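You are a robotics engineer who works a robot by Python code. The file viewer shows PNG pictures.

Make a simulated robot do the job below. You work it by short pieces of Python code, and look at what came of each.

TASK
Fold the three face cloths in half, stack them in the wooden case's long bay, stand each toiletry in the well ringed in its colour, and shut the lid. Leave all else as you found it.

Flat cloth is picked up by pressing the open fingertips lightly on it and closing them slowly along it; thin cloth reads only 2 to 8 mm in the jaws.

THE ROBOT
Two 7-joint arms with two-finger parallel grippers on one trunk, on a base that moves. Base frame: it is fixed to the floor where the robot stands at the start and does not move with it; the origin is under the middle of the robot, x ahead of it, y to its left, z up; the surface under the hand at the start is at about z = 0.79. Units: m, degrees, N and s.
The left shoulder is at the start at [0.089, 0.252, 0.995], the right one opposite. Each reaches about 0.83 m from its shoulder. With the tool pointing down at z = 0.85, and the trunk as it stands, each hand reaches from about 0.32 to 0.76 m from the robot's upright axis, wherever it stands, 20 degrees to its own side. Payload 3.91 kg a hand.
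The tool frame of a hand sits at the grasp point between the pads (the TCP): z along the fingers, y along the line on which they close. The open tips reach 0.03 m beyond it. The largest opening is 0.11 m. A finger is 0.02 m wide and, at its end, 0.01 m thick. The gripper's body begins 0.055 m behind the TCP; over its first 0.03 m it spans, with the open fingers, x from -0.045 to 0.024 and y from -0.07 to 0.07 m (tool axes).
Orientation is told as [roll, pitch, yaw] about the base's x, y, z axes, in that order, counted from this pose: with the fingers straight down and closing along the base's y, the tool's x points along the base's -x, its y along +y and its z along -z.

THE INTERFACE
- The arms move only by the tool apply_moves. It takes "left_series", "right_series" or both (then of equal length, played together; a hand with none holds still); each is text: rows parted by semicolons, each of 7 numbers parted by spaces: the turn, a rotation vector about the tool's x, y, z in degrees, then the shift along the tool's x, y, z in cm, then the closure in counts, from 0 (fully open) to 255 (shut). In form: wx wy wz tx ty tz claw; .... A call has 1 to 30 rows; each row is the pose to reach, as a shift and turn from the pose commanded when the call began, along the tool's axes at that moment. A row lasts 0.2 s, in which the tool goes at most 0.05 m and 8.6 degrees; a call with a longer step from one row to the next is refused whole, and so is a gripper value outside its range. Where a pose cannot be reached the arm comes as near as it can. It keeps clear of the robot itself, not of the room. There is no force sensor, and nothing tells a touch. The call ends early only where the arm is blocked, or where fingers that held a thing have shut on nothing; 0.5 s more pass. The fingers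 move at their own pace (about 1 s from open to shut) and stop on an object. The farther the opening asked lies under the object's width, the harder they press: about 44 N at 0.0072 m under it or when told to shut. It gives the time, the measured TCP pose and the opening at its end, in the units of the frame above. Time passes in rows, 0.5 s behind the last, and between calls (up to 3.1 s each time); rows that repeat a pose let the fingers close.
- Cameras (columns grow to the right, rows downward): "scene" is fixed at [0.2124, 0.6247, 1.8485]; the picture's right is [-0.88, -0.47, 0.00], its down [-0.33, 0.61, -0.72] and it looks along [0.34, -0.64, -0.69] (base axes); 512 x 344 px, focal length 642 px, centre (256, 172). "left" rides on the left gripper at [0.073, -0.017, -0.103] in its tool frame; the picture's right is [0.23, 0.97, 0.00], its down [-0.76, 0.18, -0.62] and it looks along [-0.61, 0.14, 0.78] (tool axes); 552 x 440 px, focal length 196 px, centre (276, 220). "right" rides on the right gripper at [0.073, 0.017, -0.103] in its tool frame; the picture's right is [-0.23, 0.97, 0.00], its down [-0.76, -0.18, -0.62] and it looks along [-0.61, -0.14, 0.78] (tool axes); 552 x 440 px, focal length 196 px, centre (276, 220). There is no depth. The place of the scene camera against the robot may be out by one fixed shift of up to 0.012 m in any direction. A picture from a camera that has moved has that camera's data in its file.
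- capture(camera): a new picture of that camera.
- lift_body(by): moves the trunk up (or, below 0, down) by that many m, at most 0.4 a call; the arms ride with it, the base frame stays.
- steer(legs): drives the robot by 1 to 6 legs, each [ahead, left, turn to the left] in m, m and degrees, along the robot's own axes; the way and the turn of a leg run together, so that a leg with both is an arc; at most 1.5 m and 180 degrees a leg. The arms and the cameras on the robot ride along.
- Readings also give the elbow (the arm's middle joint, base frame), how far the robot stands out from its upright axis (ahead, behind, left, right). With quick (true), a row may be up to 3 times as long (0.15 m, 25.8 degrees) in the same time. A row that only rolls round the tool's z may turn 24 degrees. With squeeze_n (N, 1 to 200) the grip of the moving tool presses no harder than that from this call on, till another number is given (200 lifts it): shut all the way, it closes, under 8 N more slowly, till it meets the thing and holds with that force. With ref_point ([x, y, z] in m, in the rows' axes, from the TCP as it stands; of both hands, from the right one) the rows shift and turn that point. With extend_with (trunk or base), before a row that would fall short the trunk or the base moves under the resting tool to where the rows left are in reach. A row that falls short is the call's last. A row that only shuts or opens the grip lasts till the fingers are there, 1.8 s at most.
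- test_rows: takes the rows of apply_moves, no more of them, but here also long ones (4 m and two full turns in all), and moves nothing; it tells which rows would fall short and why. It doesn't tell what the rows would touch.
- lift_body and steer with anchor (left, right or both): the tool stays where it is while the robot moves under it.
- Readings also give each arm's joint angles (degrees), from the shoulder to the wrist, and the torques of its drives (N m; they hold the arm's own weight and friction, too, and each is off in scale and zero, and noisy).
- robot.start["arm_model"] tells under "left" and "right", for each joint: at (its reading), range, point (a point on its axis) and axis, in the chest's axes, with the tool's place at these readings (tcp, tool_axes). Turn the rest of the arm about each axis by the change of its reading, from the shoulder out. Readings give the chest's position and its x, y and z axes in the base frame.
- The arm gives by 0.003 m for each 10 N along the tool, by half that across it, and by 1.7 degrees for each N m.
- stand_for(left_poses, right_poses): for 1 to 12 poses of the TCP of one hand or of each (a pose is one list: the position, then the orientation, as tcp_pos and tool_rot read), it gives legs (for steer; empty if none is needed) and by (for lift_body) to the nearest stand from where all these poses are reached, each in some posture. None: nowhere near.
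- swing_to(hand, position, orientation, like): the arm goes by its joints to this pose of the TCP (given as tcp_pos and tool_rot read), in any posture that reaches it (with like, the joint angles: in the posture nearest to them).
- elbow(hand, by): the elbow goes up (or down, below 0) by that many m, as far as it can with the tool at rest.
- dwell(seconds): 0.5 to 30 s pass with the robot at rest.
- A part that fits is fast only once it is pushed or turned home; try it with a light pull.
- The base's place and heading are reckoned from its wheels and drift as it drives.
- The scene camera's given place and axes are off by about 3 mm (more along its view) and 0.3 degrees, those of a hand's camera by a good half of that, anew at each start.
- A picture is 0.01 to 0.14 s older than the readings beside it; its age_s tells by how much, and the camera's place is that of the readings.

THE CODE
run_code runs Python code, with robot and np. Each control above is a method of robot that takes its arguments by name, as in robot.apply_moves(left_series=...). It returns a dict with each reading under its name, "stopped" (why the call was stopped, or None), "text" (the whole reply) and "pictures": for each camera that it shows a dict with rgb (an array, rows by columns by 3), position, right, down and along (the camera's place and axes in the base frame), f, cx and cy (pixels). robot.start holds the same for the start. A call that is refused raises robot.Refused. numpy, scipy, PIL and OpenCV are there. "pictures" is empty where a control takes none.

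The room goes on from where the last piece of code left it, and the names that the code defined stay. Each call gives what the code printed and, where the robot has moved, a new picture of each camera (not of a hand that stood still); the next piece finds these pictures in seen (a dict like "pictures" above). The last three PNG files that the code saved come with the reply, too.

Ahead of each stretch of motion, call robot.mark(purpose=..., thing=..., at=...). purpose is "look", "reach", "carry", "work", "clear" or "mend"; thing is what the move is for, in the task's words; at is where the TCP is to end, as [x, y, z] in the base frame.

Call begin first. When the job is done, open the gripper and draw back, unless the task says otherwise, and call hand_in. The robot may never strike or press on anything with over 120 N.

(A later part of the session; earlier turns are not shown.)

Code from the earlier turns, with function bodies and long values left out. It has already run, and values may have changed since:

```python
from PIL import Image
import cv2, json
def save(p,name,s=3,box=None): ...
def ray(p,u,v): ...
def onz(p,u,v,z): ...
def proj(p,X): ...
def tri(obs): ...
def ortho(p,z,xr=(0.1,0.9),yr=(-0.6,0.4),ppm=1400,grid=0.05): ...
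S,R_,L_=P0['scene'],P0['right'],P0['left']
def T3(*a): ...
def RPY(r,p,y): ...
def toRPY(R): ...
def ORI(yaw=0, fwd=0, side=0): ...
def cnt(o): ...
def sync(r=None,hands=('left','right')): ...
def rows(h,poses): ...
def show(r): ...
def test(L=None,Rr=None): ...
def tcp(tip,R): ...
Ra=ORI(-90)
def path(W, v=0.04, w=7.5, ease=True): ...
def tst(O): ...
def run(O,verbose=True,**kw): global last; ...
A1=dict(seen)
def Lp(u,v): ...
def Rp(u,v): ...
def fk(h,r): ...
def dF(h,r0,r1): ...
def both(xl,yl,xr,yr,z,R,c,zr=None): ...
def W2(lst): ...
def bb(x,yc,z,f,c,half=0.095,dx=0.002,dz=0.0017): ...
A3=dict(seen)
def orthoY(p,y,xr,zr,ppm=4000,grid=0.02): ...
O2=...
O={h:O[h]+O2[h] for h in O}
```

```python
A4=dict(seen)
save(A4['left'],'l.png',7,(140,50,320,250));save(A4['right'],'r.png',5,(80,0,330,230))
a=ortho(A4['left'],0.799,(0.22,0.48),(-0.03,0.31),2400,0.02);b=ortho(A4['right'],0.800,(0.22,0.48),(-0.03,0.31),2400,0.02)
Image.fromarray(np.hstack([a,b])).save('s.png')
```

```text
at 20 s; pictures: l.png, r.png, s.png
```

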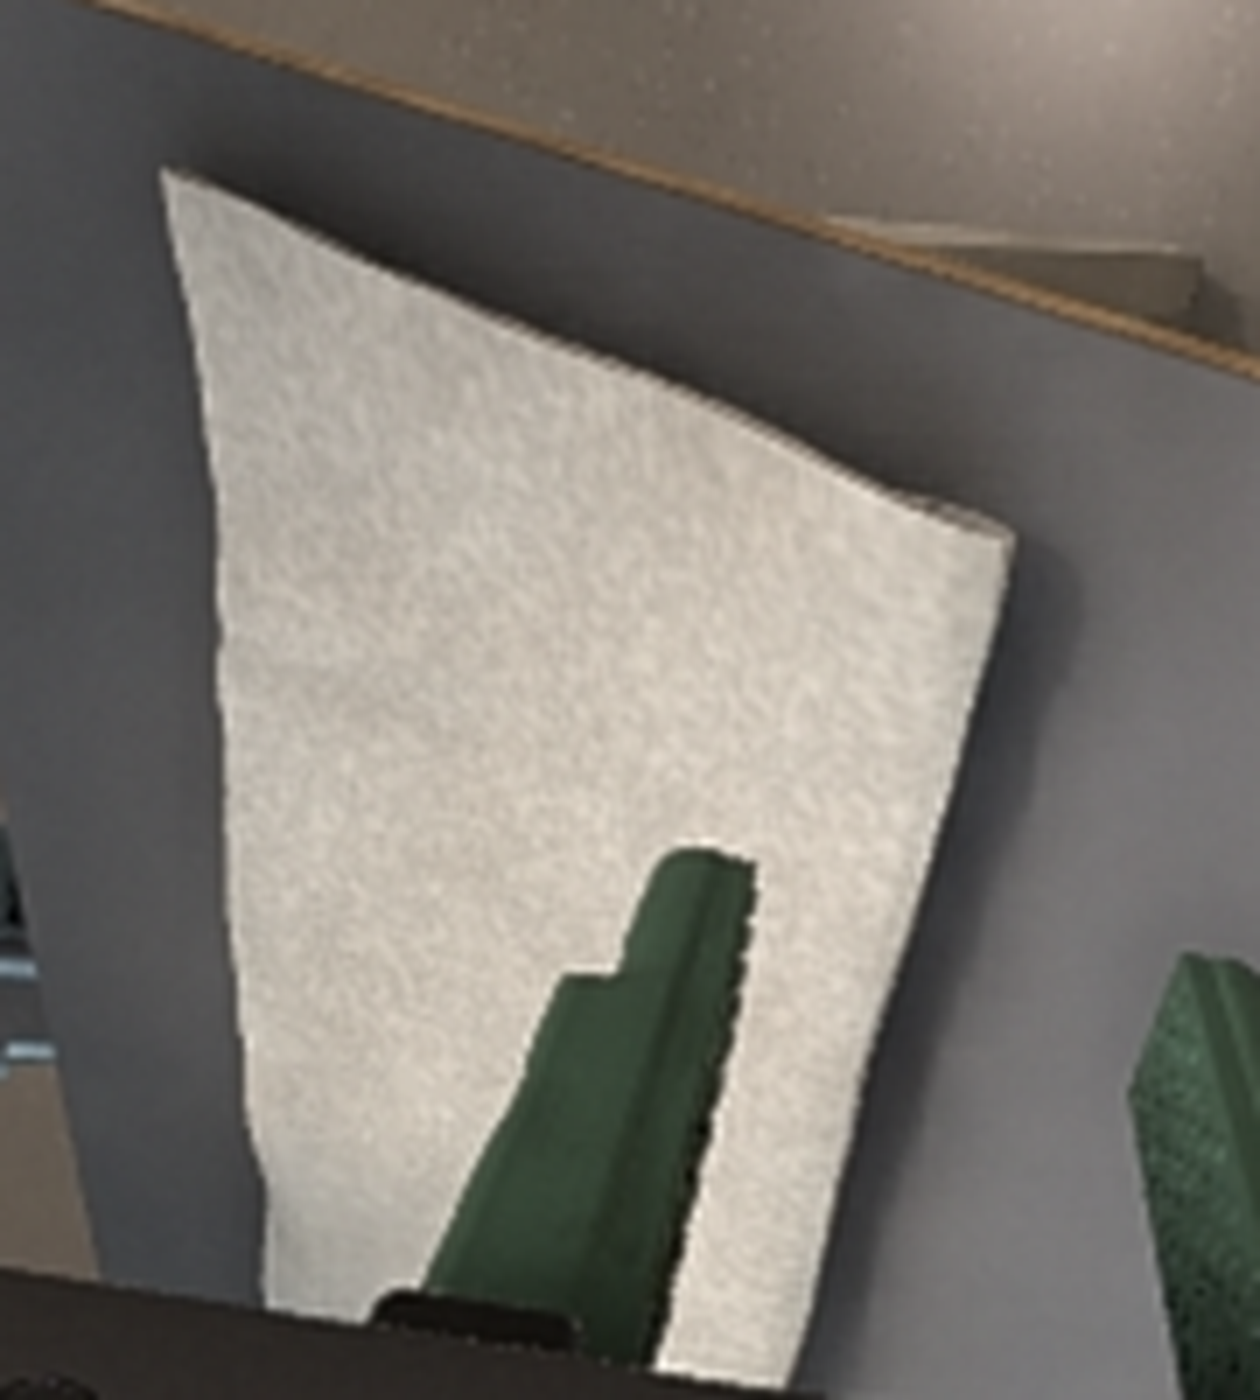

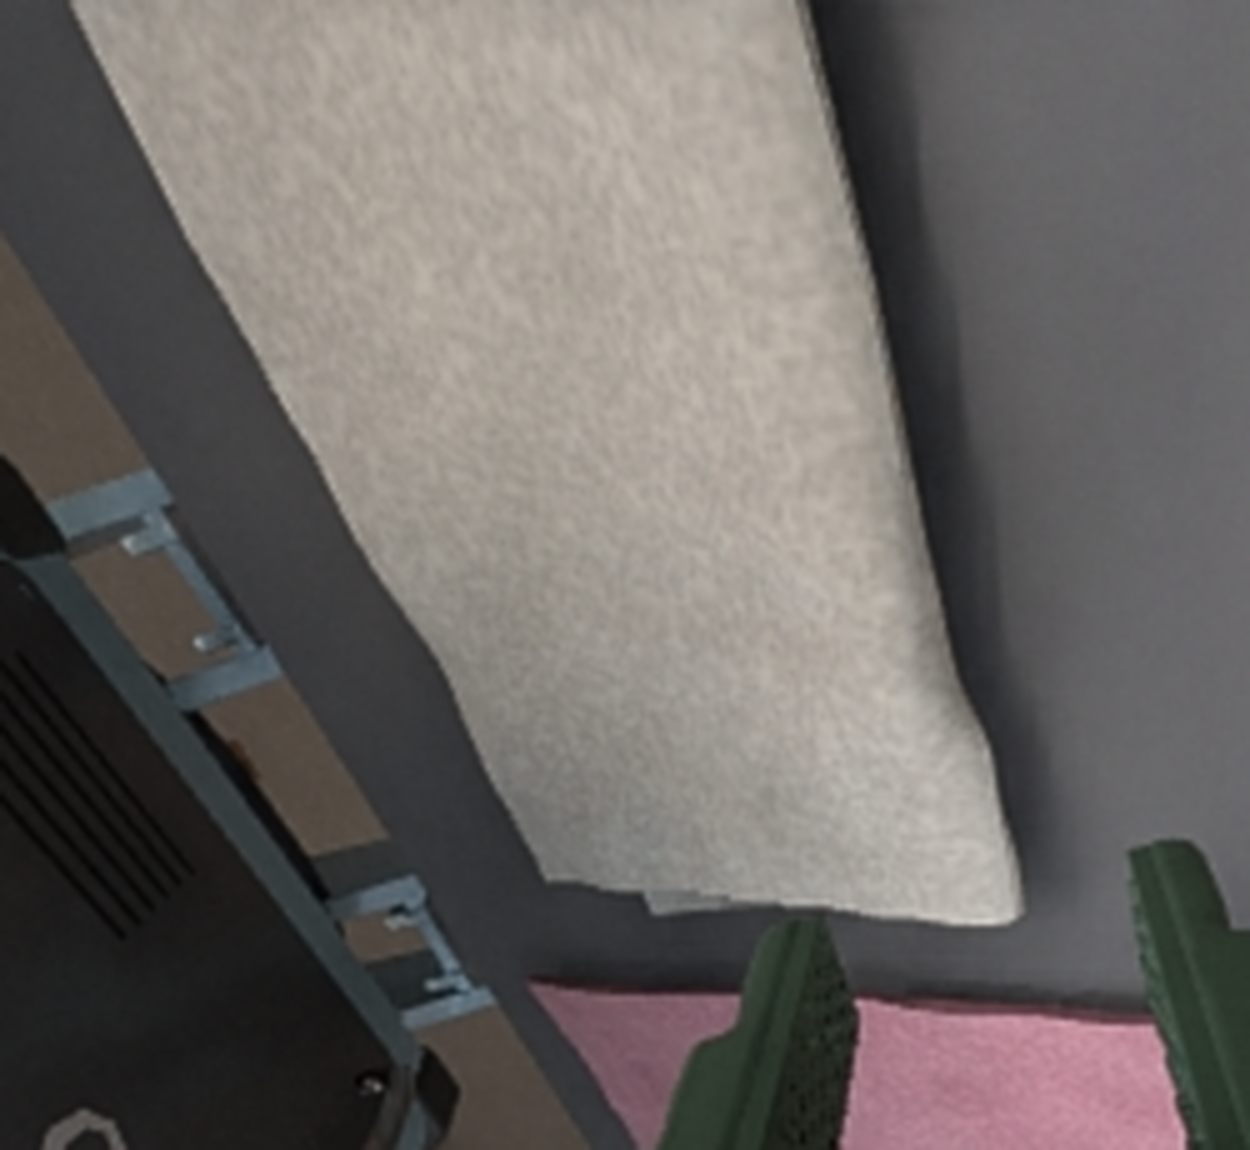

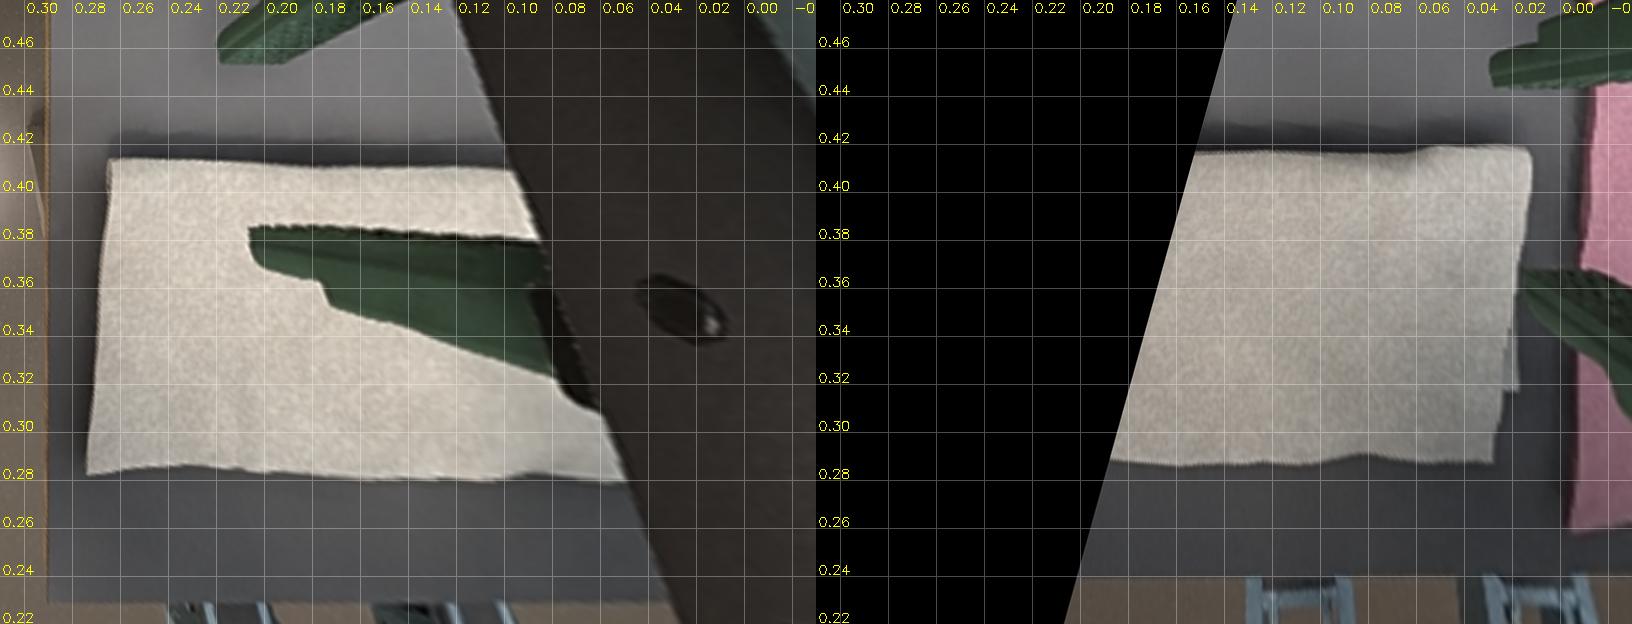

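```python
import matplotlib; matplotlib.use('Agg')
import matplotlib.pyplot as plt
def edge_profile(p,z,axis,rng,cross,ch=0):
    a=np.arange(rng[0],rng[1],0.001);b=np.arange(cross[0],cross[1],0.0001*np.sign(cross[1]-cross[0]))
    A,B=np.meshgrid(a,b,indexing='ij')
    Q=np.stack([A,B,np.full_like(A,z)] if axis=='x' else [B,A,np.full_like(A,z)],-1)
    uv=proj(p,Q).astype(np.float32)-0.5
    im=cv2.remap(p['rgb'].astype(np.float32).mean(2),uv[...,0],uv[...,1],cv2.INTER_CUBIC)
    th=(im[:,:20].mean(1)+im[:,-20:].mean(1))/2
    idx=[np.argmax(im[i]<th[i]) for i in range(len(a))]
    return a,b[idx]
fig,ax=plt.subplots(4,1,figsize=(14,14))
for k,(p,z,axis,rng,cross) in enumerate([(A1['left'],0.794,'x',(0.245,0.492),(0.252,0.285)),(L_,0.794,'y',(0.025,0.268),(0.485,0.515)),(L_,0.794,'x',(0.28,0.492),(0.04,0.005)),(A1['right'],0.795,'y',(0.025,0.18),(0.262,0.232))]):
    a,b=edge_profile(p,z,axis,rng,cross);ax[k].plot(a,b,'.-');ax[k].grid()
plt.tight_layout();plt.savefig('s.png',dpi=90)
```

```text
Traceback (most recent call last):
  File "code16", line 2, in <module>
    import matplotlib; matplotlib.use('Agg')
    ^^^^^^^^^^^^^^^^^
ModuleNotFoundError: No module named 'matplotlib'
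at 20 s; pictures: none, as the robot has not moved
```

```python
def edge_profile(p,z,axis,rng,cross,ch=0):
    a=np.arange(rng[0],rng[1],0.001);b=np.arange(cross[0],cross[1],0.0001*np.sign(cross[1]-cross[0]))
    A,B=np.meshgrid(a,b,indexing='ij')
    Q=np.stack([A,B,np.full_like(A,z)] if axis=='x' else [B,A,np.full_like(A,z)],-1)
    uv=proj(p,Q).astype(np.float32)-0.5
    im=cv2.remap(p['rgb'].astype(np.float32).mean(2),uv[...,0],uv[...,1],cv2.INTER_CUBIC)
    th=(im[:,:20].mean(1)+im[:,-20:].mean(1))/2
    idx=[np.argmax(im[i]<th[i]) for i in range(len(a))]
    return a,b[idx]
ims=[]
for k,(p,z,axis,rng,cross) in enumerate([(A1['left'],0.794,'x',(0.245,0.492),(0.252,0.285)),(L_,0.794,'y',(0.025,0.268),(0.485,0.515)),(L_,0.794,'x',(0.28,0.492),(0.04,0.005)),(A1['right'],0.795,'y',(0.025,0.18),(0.262,0.232))]):
    a,b=edge_profile(p,z,axis,rng,cross);im=np.full((280,1300,3),255,np.uint8)
    for g in np.arange(np.ceil(a[0]*50)/50,a[-1],0.02):
        c=int((g-a[0])*5000)+20;cv2.line(im,(c,0),(c,280),(200,200,200));cv2.putText(im,'%.2f'%g,(c,12),0,0.4,(0,0,0))
    for x,y in zip(a,b): cv2.circle(im,(int((x-a[0])*5000)+20,int(140-(y-np.median(b))*16000)),2,(200,0,0),-1)
    ims.append(im)
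Image.fromarray(np.vstack(ims)).save('s.png')
im=A3['right']['rgb'][0:230,190:350].astype(np.float32);im=np.clip((im-110)*3,0,255).astype(np.uint8);save(im,'r.png',5)
im=A4['right']['rgb'][0:200,90:310].astype(np.float32);im=np.clip((im-30)*1.5,0,255).astype(np.uint8);save(im[120:],'l.png',7)
```

```text
at 20 s; pictures: s.png, r.png, l.png
```

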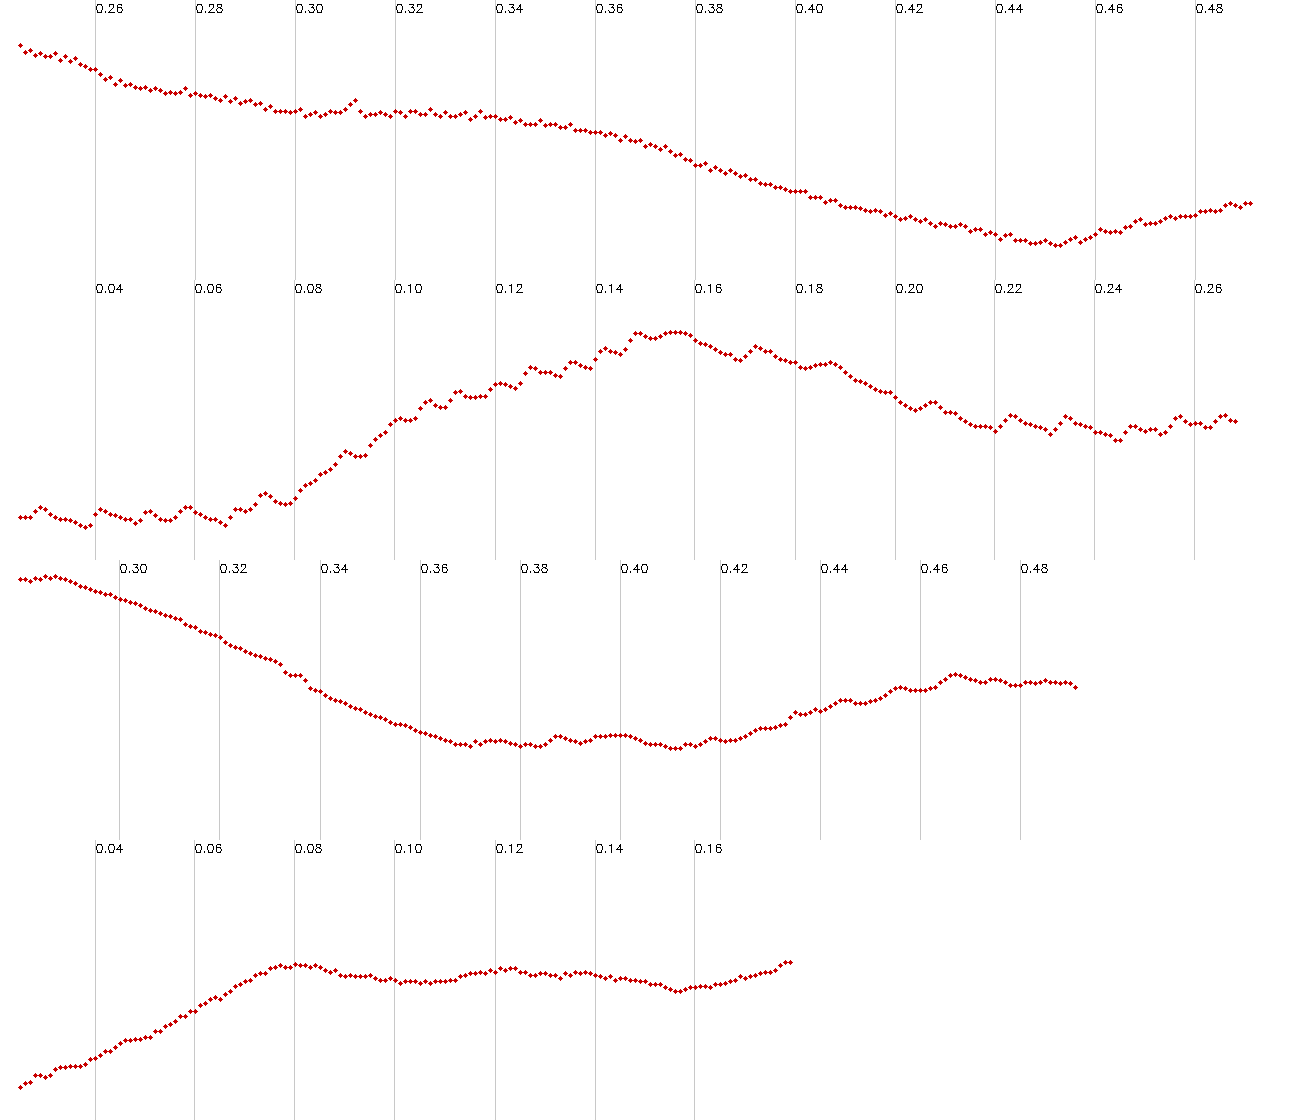

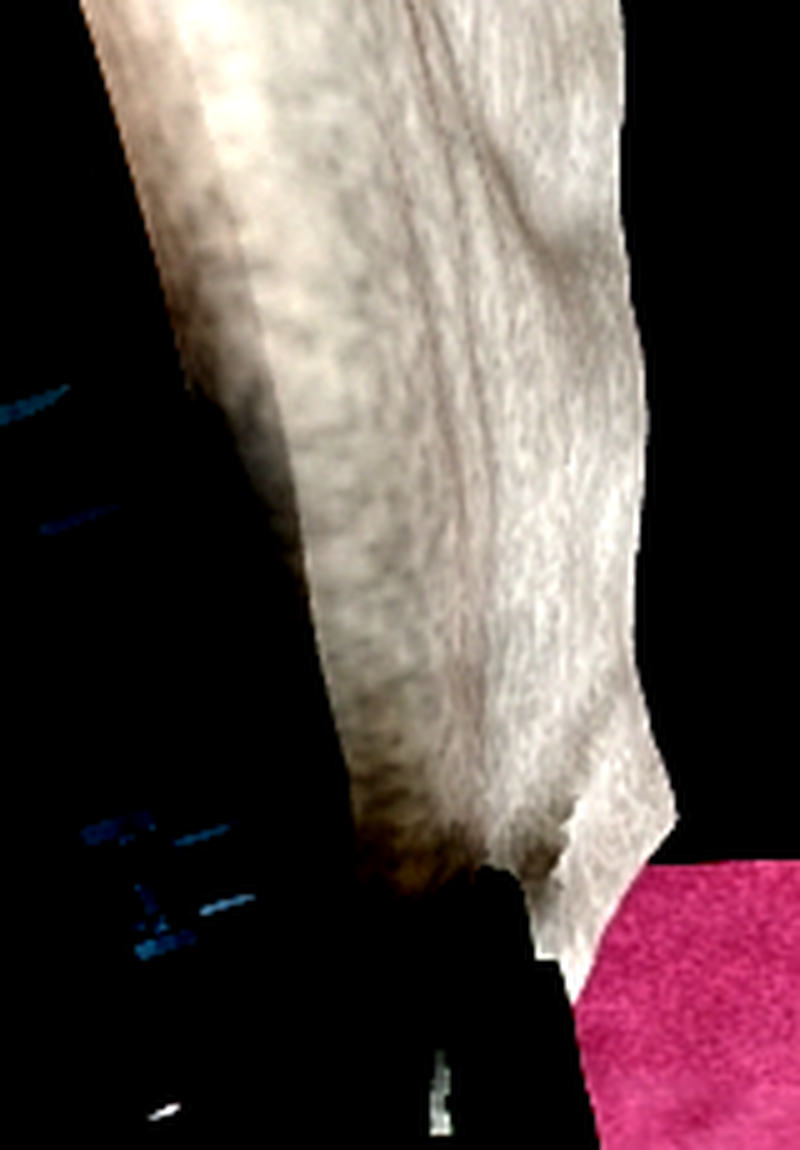

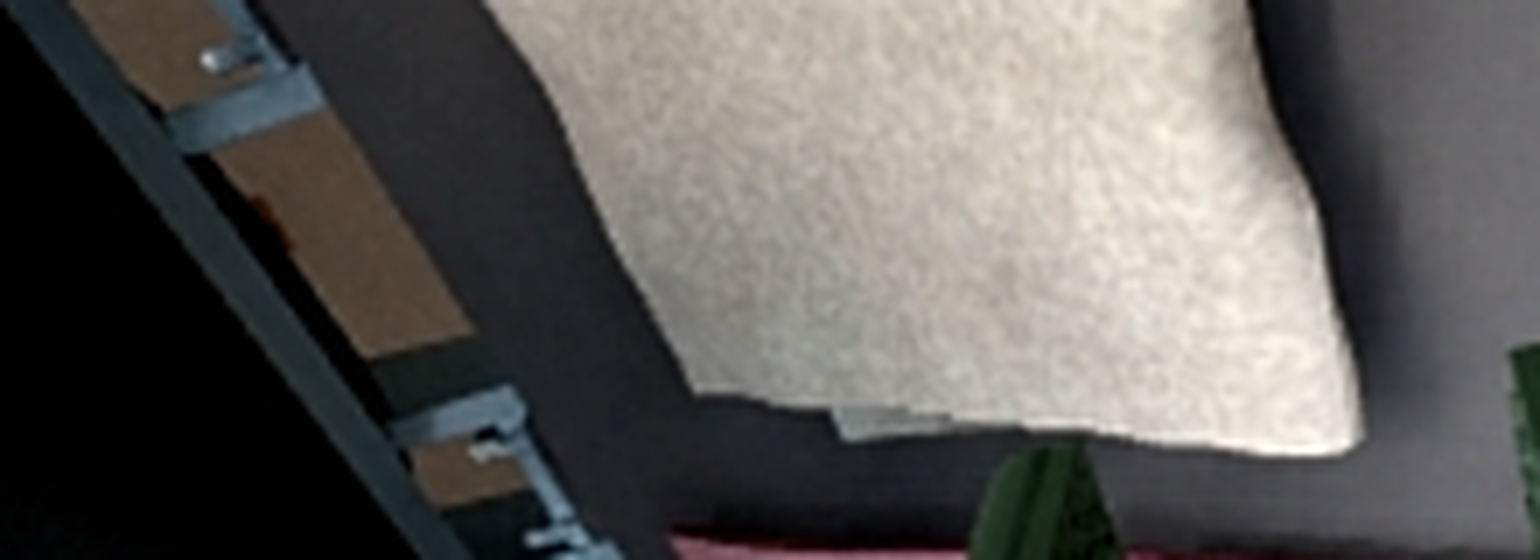

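```python
robot.mark(purpose="reach",thing="pink face cloth",at=[0.371,-0.142,0.86])
c5=cnt(0.05)
O=path(W2([bb(0.41,0.0,0.858,-8,c5),bb(0.371,-0.142,0.826,0,c5)]),v=0.04)
tst(O)
r=run(O);r_prev=r
```

```text
rows 9
every row is in reach
left tcp [0.37, -0.0469, 0.8555] err mm [ 0.   0.1 -0.5] rot [0.1, 0.2, -90.0] open 0.0481 
   q [138.1, 6.0, -91.7, 110.7, 101.0, -85.6, 14.1] tau [15.28, 1.32, 8.29, -0.71, -0.08, 0.0, -0.13]
right tcp [0.3716, -0.2377, 0.8578] err mm [-0.4 -0.7  0.1] rot [-0.1, -0.1, -89.9] open 0.0505 
   q [148.0, 60.5, -102.9, 137.6, -77.9, 86.6, -14.6] tau [12.2, -3.07, 5.55, -1.7, 0.16, 0.0, 0.02]
at 22 s; pictures: scene, right, left
```

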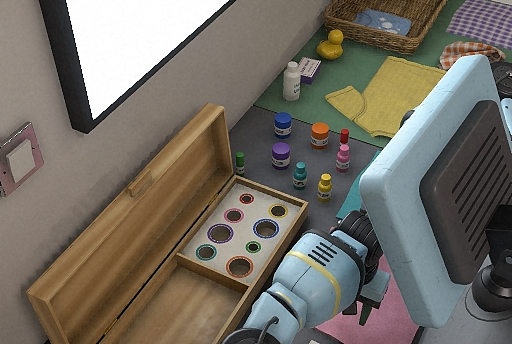

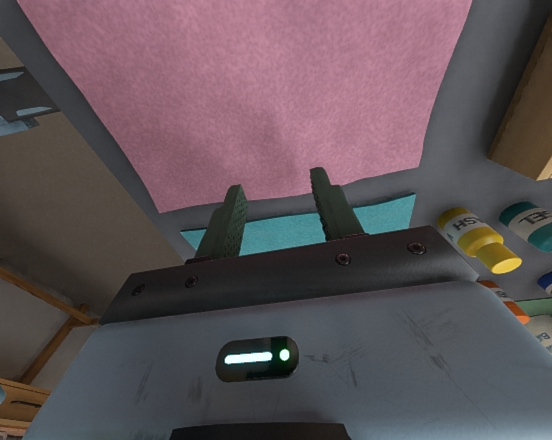

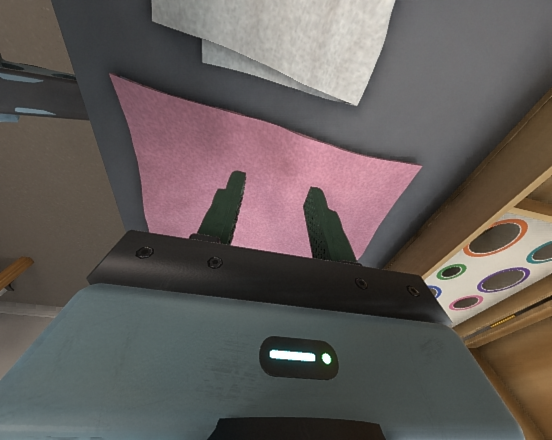

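```python
B1=dict(seen)
a=ortho(B1['left'],0.793,(0.2,0.56),(-0.16,0.08),2600,0.02);b=ortho(B1['right'],0.795,(0.2,0.56),(-0.34,-0.10),2600,0.02)
Image.fromarray(np.hstack([a,b])).save('s.png')
```

```text
at 22 s; pictures: s.png
```

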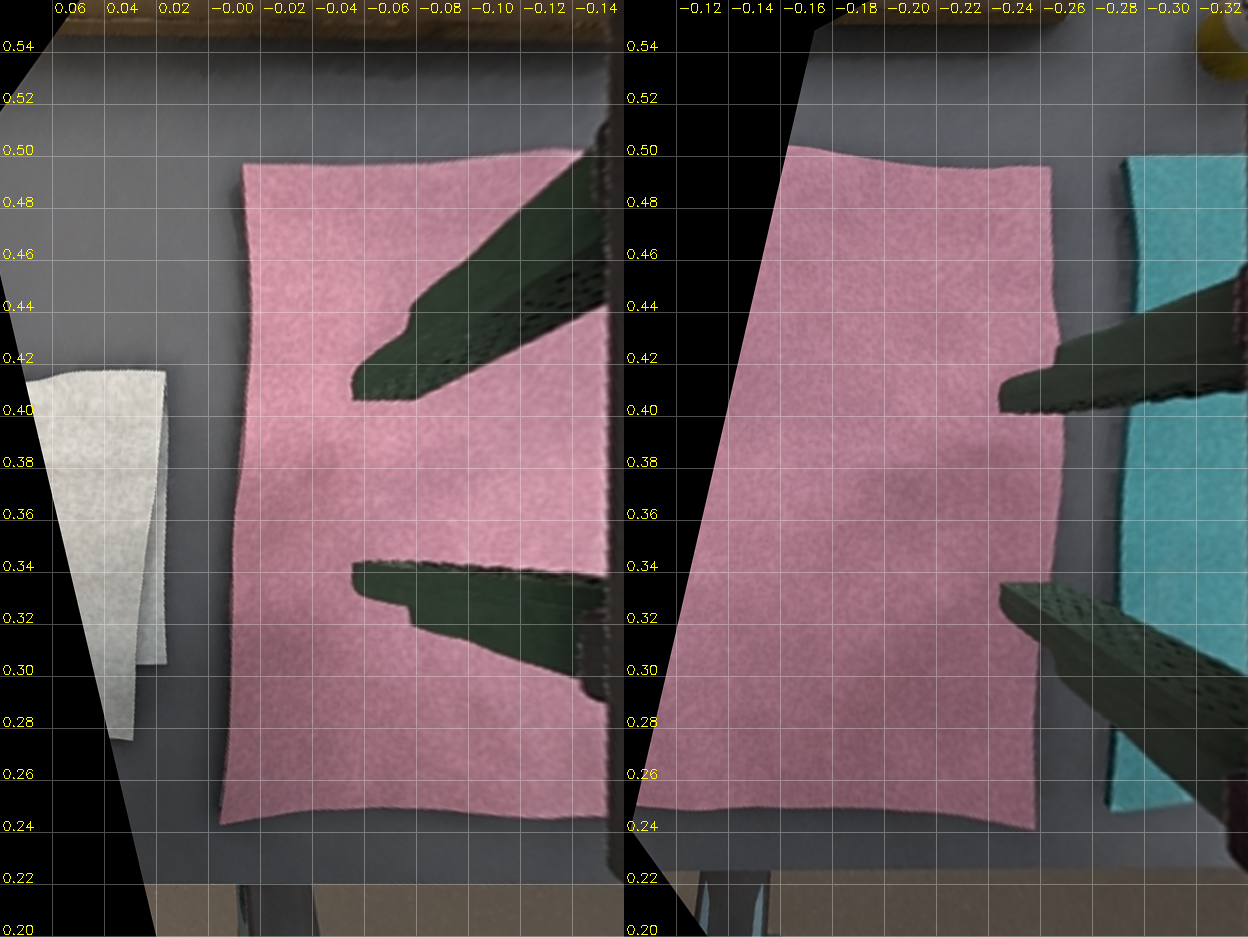

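```python
save(B1['left'],'l.png',6,(135,0,410,125))
pl=B1['left'];pr=A4['right']
def a4(u,v): return (pr,80+u/5,v/5)
print('bottom corner',tri([(pl,201.5,62),a4(652,913)]))
print('top corner',tri([(pl,151.5,22),a4(546,881)]))
print('crease corner',tri([(pl,358,105),a4(1017,917)]))
print('pink near-left',tri([(pl,109,73),a4(530,985)]))
print('pink far-left',tri([(pl,421.5,166),(pr,366,205)]))
```

```text
bottom corner (array([0.3047, 0.0139, 0.7894]), [0.0025, 0.0025])
top corner (array([0.2766, 0.0266, 0.7929]), [0.0026, 0.0026])
crease corner (array([0.4161, 0.0158, 0.7999]), [0.0022, 0.0022])
pink near-left (array([ 0.2453, -0.0072,  0.7923]), [0.0038, 0.0038])
pink far-left (array([ 0.4994, -0.0159,  0.7923]), [0.0029, 0.0029])
at 22 s; pictures: l.png
```

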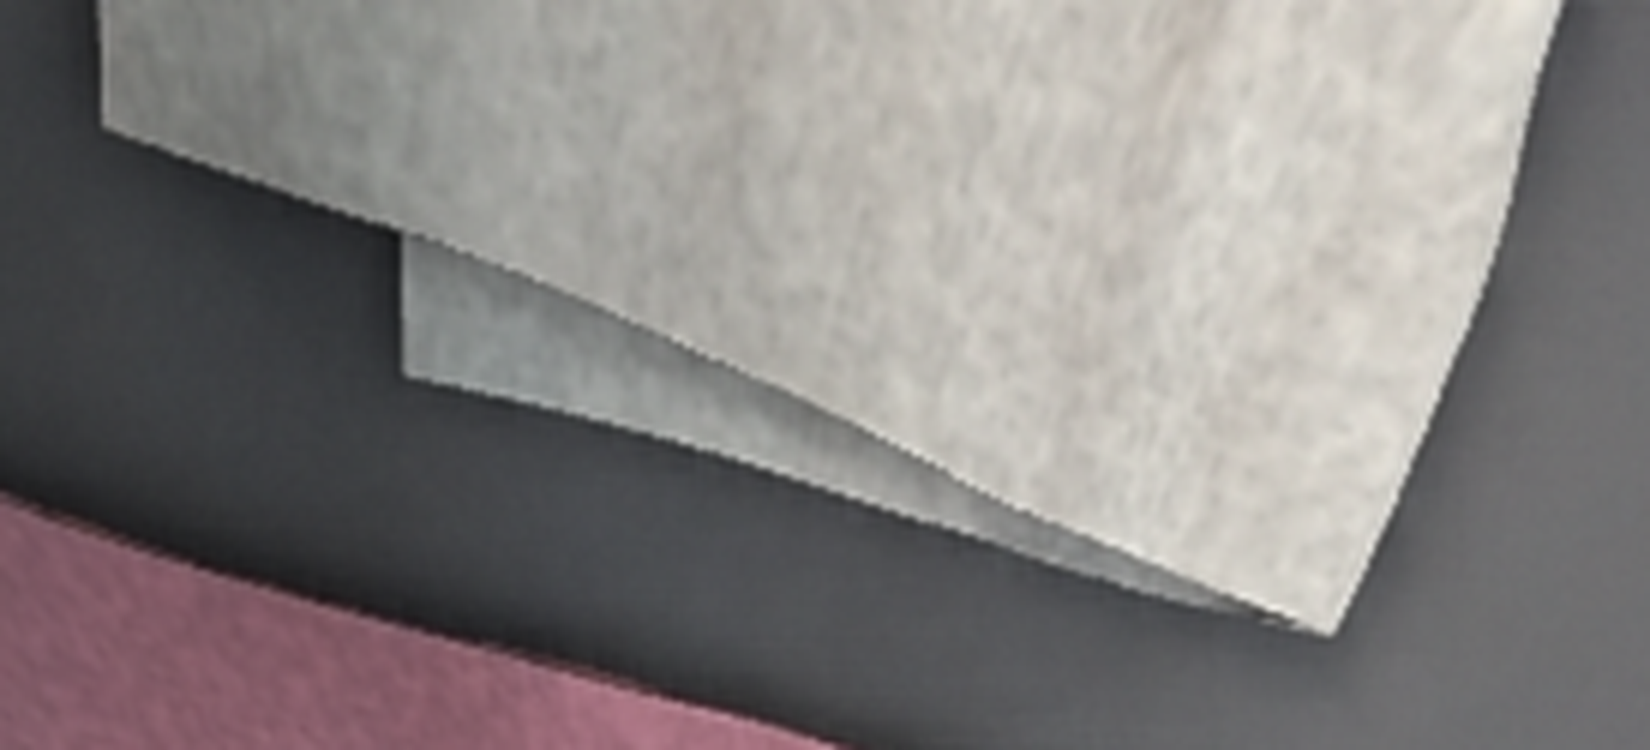

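```python
robot.mark(purpose="reach",thing="pink face cloth",at=[0.370,-0.140,0.821])
O=path(W2([both(0.371,-0.045,0.369,-0.235,0.800,Ra,c5,zr=0.803),both(0.371,-0.045,0.369,-0.235,0.789,Ra,c5,zr=0.792)]),v=[0.02,0.005])
r=run(O)
for h in ('left','right'): print(h,dF(h,r_prev,r))
```

```text
left tcp [0.3715, -0.0445, 0.8203] err mm [0.5 0.5 1.3] rot [0.1, 0.1, -90.0] open 0.0481 
   q [135.3, 6.1, -95.6, 111.5, 97.0, -82.5, 14.4] tau [13.82, 0.16, 7.02, -0.45, 0.04, 0.05, -0.11]
right tcp [0.3692, -0.2348, 0.8228] err mm [0.2 0.2 0.8] rot [0.0, -0.1, -90.0] open 0.0496 
   q [144.6, 59.9, -106.8, 138.8, -84.3, 82.8, -12.8] tau [11.64, -2.45, 4.96, -0.71, 0.08, -0.14, -0.02]
left [0.9689 1.599  4.9132]
right [2.1963 1.0466 0.6619]
at 24 s; pictures: scene, right, left
```

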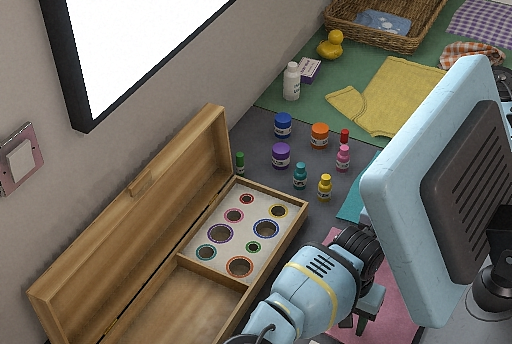

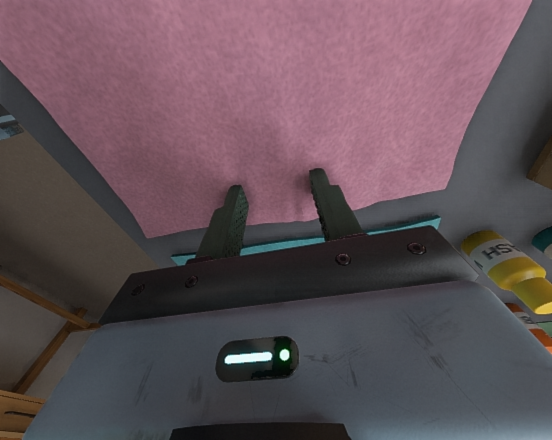

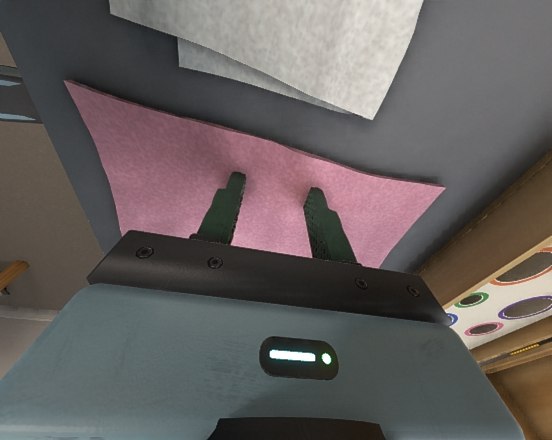

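```python
robot.mark(purpose="work",thing="pink face cloth",at=[0.370,-0.140,0.821])
ops=[0.043,0.036,0.029,0.022,0.015,0.0]
O=W2([both(0.371,-0.045,0.369,-0.235,0.789,Ra,cnt(o),zr=0.7912) for o in ops])
r=run(O)
```

```text
left tcp [0.371, -0.0446, 0.8203] err mm [0.  0.4 1.3] rot [0.3, -0.2, -90.0] open 0.0057 
   q [135.2, 6.2, -95.5, 111.7, 96.7, -82.3, 14.7] tau [13.39, 0.1, 6.85, -0.21, 0.21, -0.04, -0.06]
right tcp [0.3687, -0.2348, 0.8235] err mm [-0.3  0.2  2.3] rot [0.3, 0.1, -90.0] open 0.0076 
   q [144.5, 60.2, -106.6, 139.1, -84.6, 82.7, -12.7] tau [11.16, -2.23, 4.02, -0.85, -0.25, 0.16, -0.04]
at 31 s; pictures: scene, right, left
```

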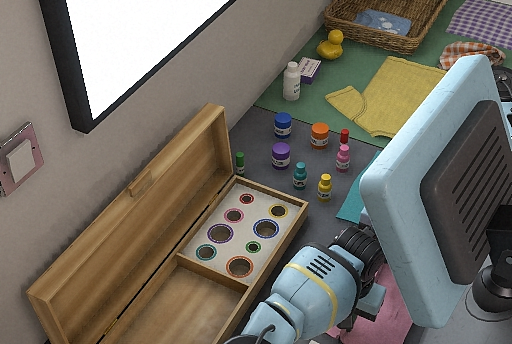

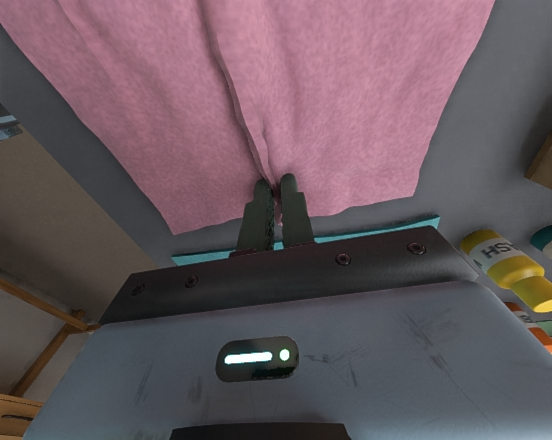

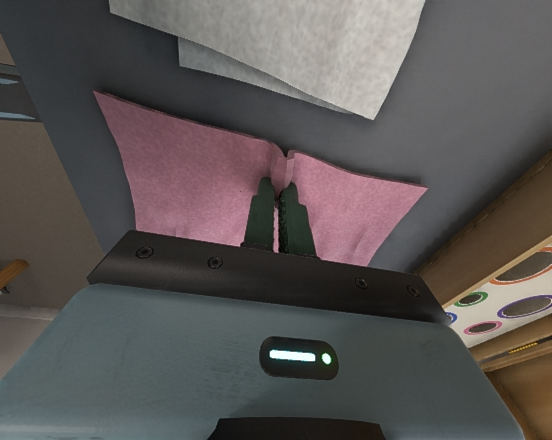

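```python
B2=dict(seen)
a=ortho(B2['left'],0.792,(0.2,0.56),(-0.16,0.08),2600,0.02);b=ortho(B2['right'],0.7945,(0.2,0.56),(-0.34,-0.10),2600,0.02)
Image.fromarray(np.hstack([a,b])).save('s.png');save(B2['left'],'l.png',6,(180,110,380,260))
```

```text
at 31 s; pictures: s.png, l.png
```

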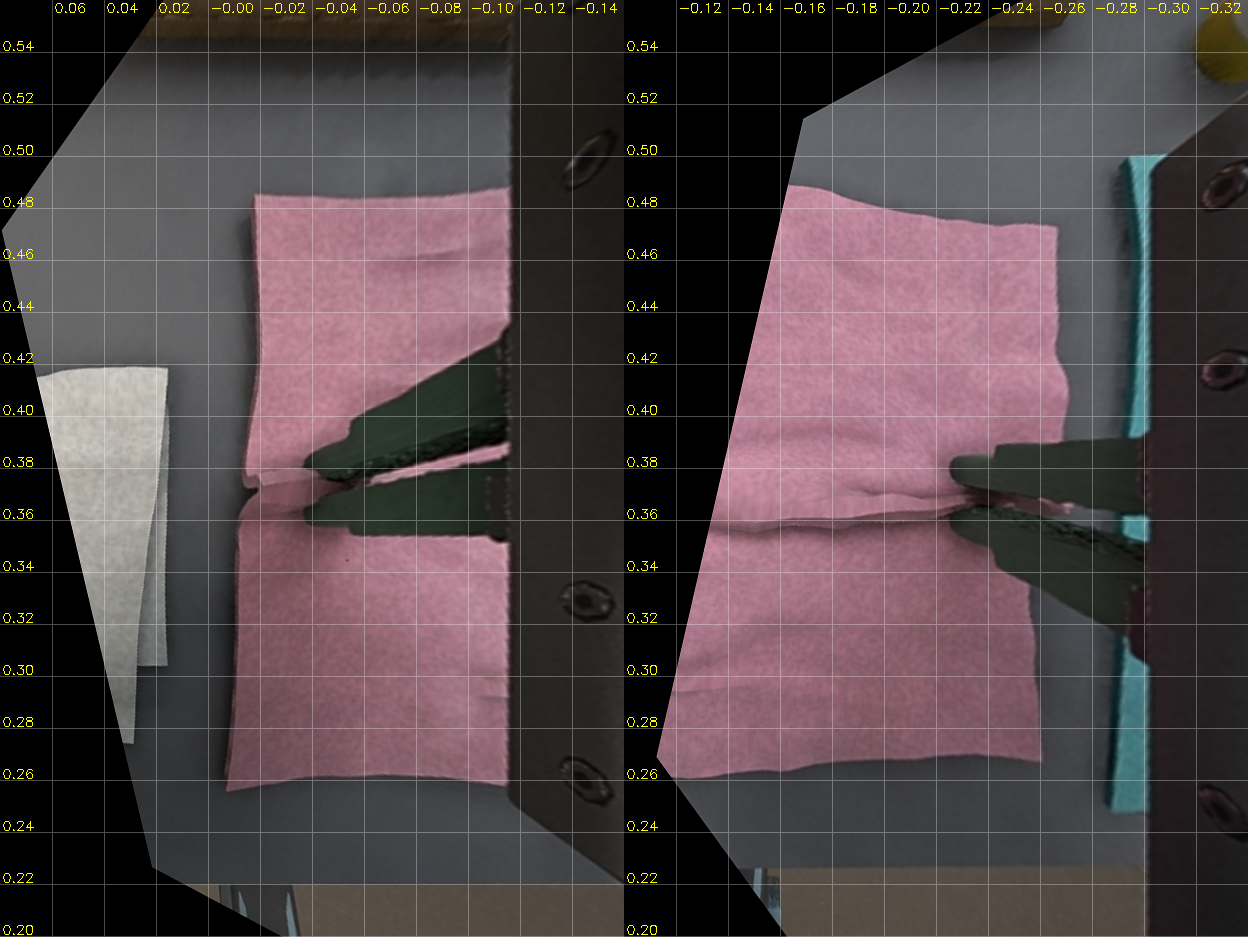

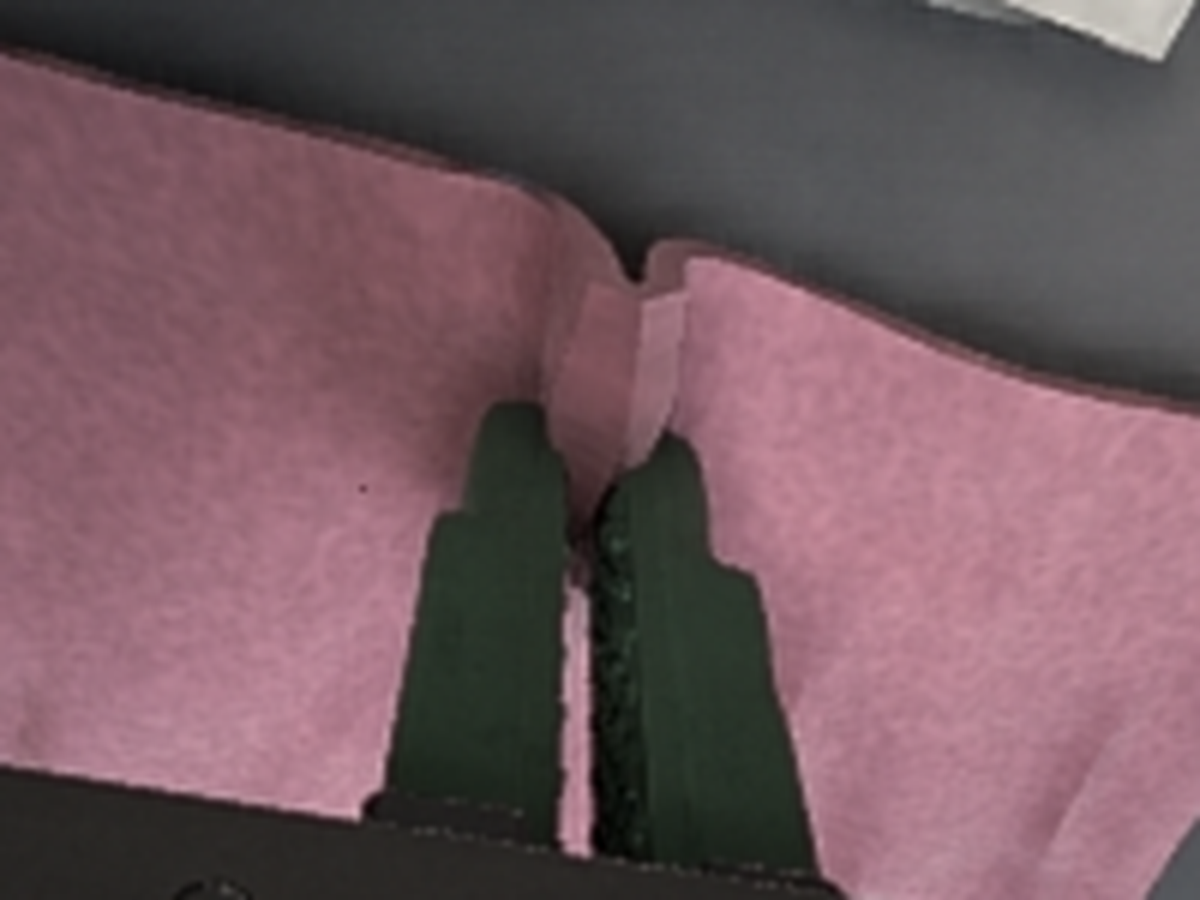

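```python
robot.mark(purpose="work",thing="pink face cloth",at=[0.434,-0.140,0.83])
def bp(x,z,f,c): return bb(x,-0.140,z,f,c,dx=-0.002,dz=0.0025)
O=path(W2([bp(0.368,0.84,0,255),bp(0.330,0.905,-6,255),bp(0.280,0.922,-12,255),bp(0.268,0.914,-14,255),bp(0.277,0.902,-17,255),bp(0.305,0.891,-22,255),bp(0.352,0.860,-28,255),bp(0.398,0.818,-32,255),bp(0.418,0.804,-33,255)]),v=[0.022,0.022,0.018,0.008,0.008,0.014,0.016,0.016,0.014])
tst(O)
r=run(O)
robot.mark(purpose="clear",thing="pink face cloth",at=[0.45,-0.140,0.885])
O=W2([bp(0.418,0.807,-33,cnt(0.022)),bp(0.424,0.812,-33,cnt(0.024)),bp(0.434,0.824,-30,cnt(0.028)),bp(0.442,0.841,-24,cnt(0.036)),bp(0.440,0.860,-17,cnt(0.045))])
r=run(O)
```

```text
rows 26
every row is in reach
left tcp [0.435, -0.0447, 0.829] err mm [-0.3  0.3 -0.2] rot [-33.0, -0.3, -89.9] open 0.0051 
   q [123.9, 3.4, -88.1, 77.0, 119.6, -99.7, -13.4] tau [18.77, -0.67, 7.92, 1.09, 0.33, -0.34, -0.04]
right tcp [0.433, -0.2354, 0.8316] err mm [-0.3 -0.4 -0.1] rot [-33.0, -0.1, -90.2] open 0.0072 
   q [136.8, 45.5, -105.0, 102.4, -57.0, 100.2, -33.9] tau [17.47, -1.16, 6.94, -1.03, 0.32, 0.34, -0.04]
left tcp [0.4498, -0.0449, 0.8886] err mm [ 0.   0.1 -0.1] rot [-16.8, 0.2, -89.9] open 0.045 
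   q [133.8, 4.8, -86.9, 83.7, 114.0, -97.6, -8.7] tau [17.14, 0.94, 8.01, -0.73, 0.35, -0.24, -0.16]
right tcp [0.4473, -0.2355, 0.8908] err mm [-0.5 -0.5 -0.4] rot [-16.9, 0.1, -90.0] open 0.045 
   q [145.2, 48.8, -101.1, 108.8, -62.4, 98.0, -30.4] tau [16.13, -1.83, 7.31, -1.78, 0.27, 0.02, -0.07]
at 38 s; pictures: scene, right, left
```

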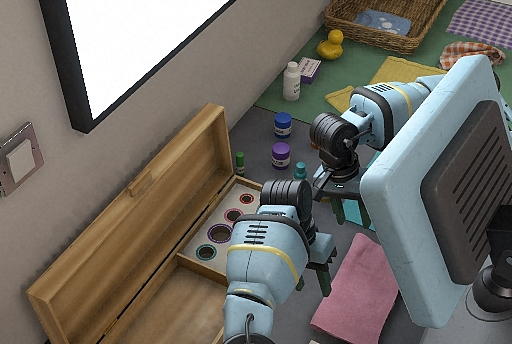

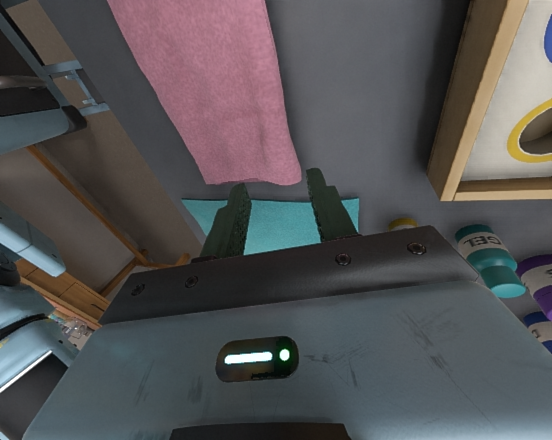

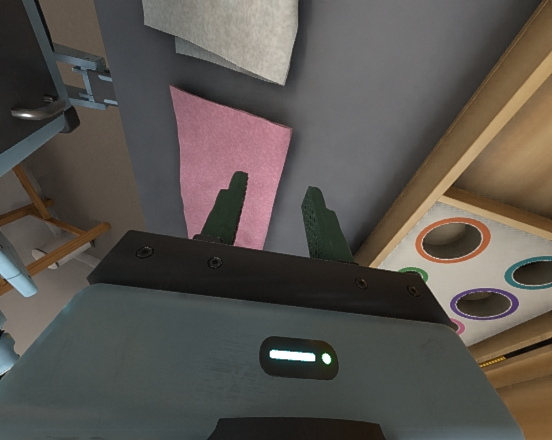

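```python
B4=dict(seen)
a=ortho(B4['left'],0.796,(0.22,0.48),(-0.20,0.08),2800,0.02);b=ortho(B4['right'],0.798,(0.22,0.48),(-0.34,-0.06),2800,0.02)
Image.fromarray(np.hstack([a,b])).save('s.png');save(B4['left'],'l.png',5,(130,0,330,250));save(B4['right'],'r.png',5,(80,0,330,230))
```

```text
at 38 s; pictures: s.png, l.png, r.png
```

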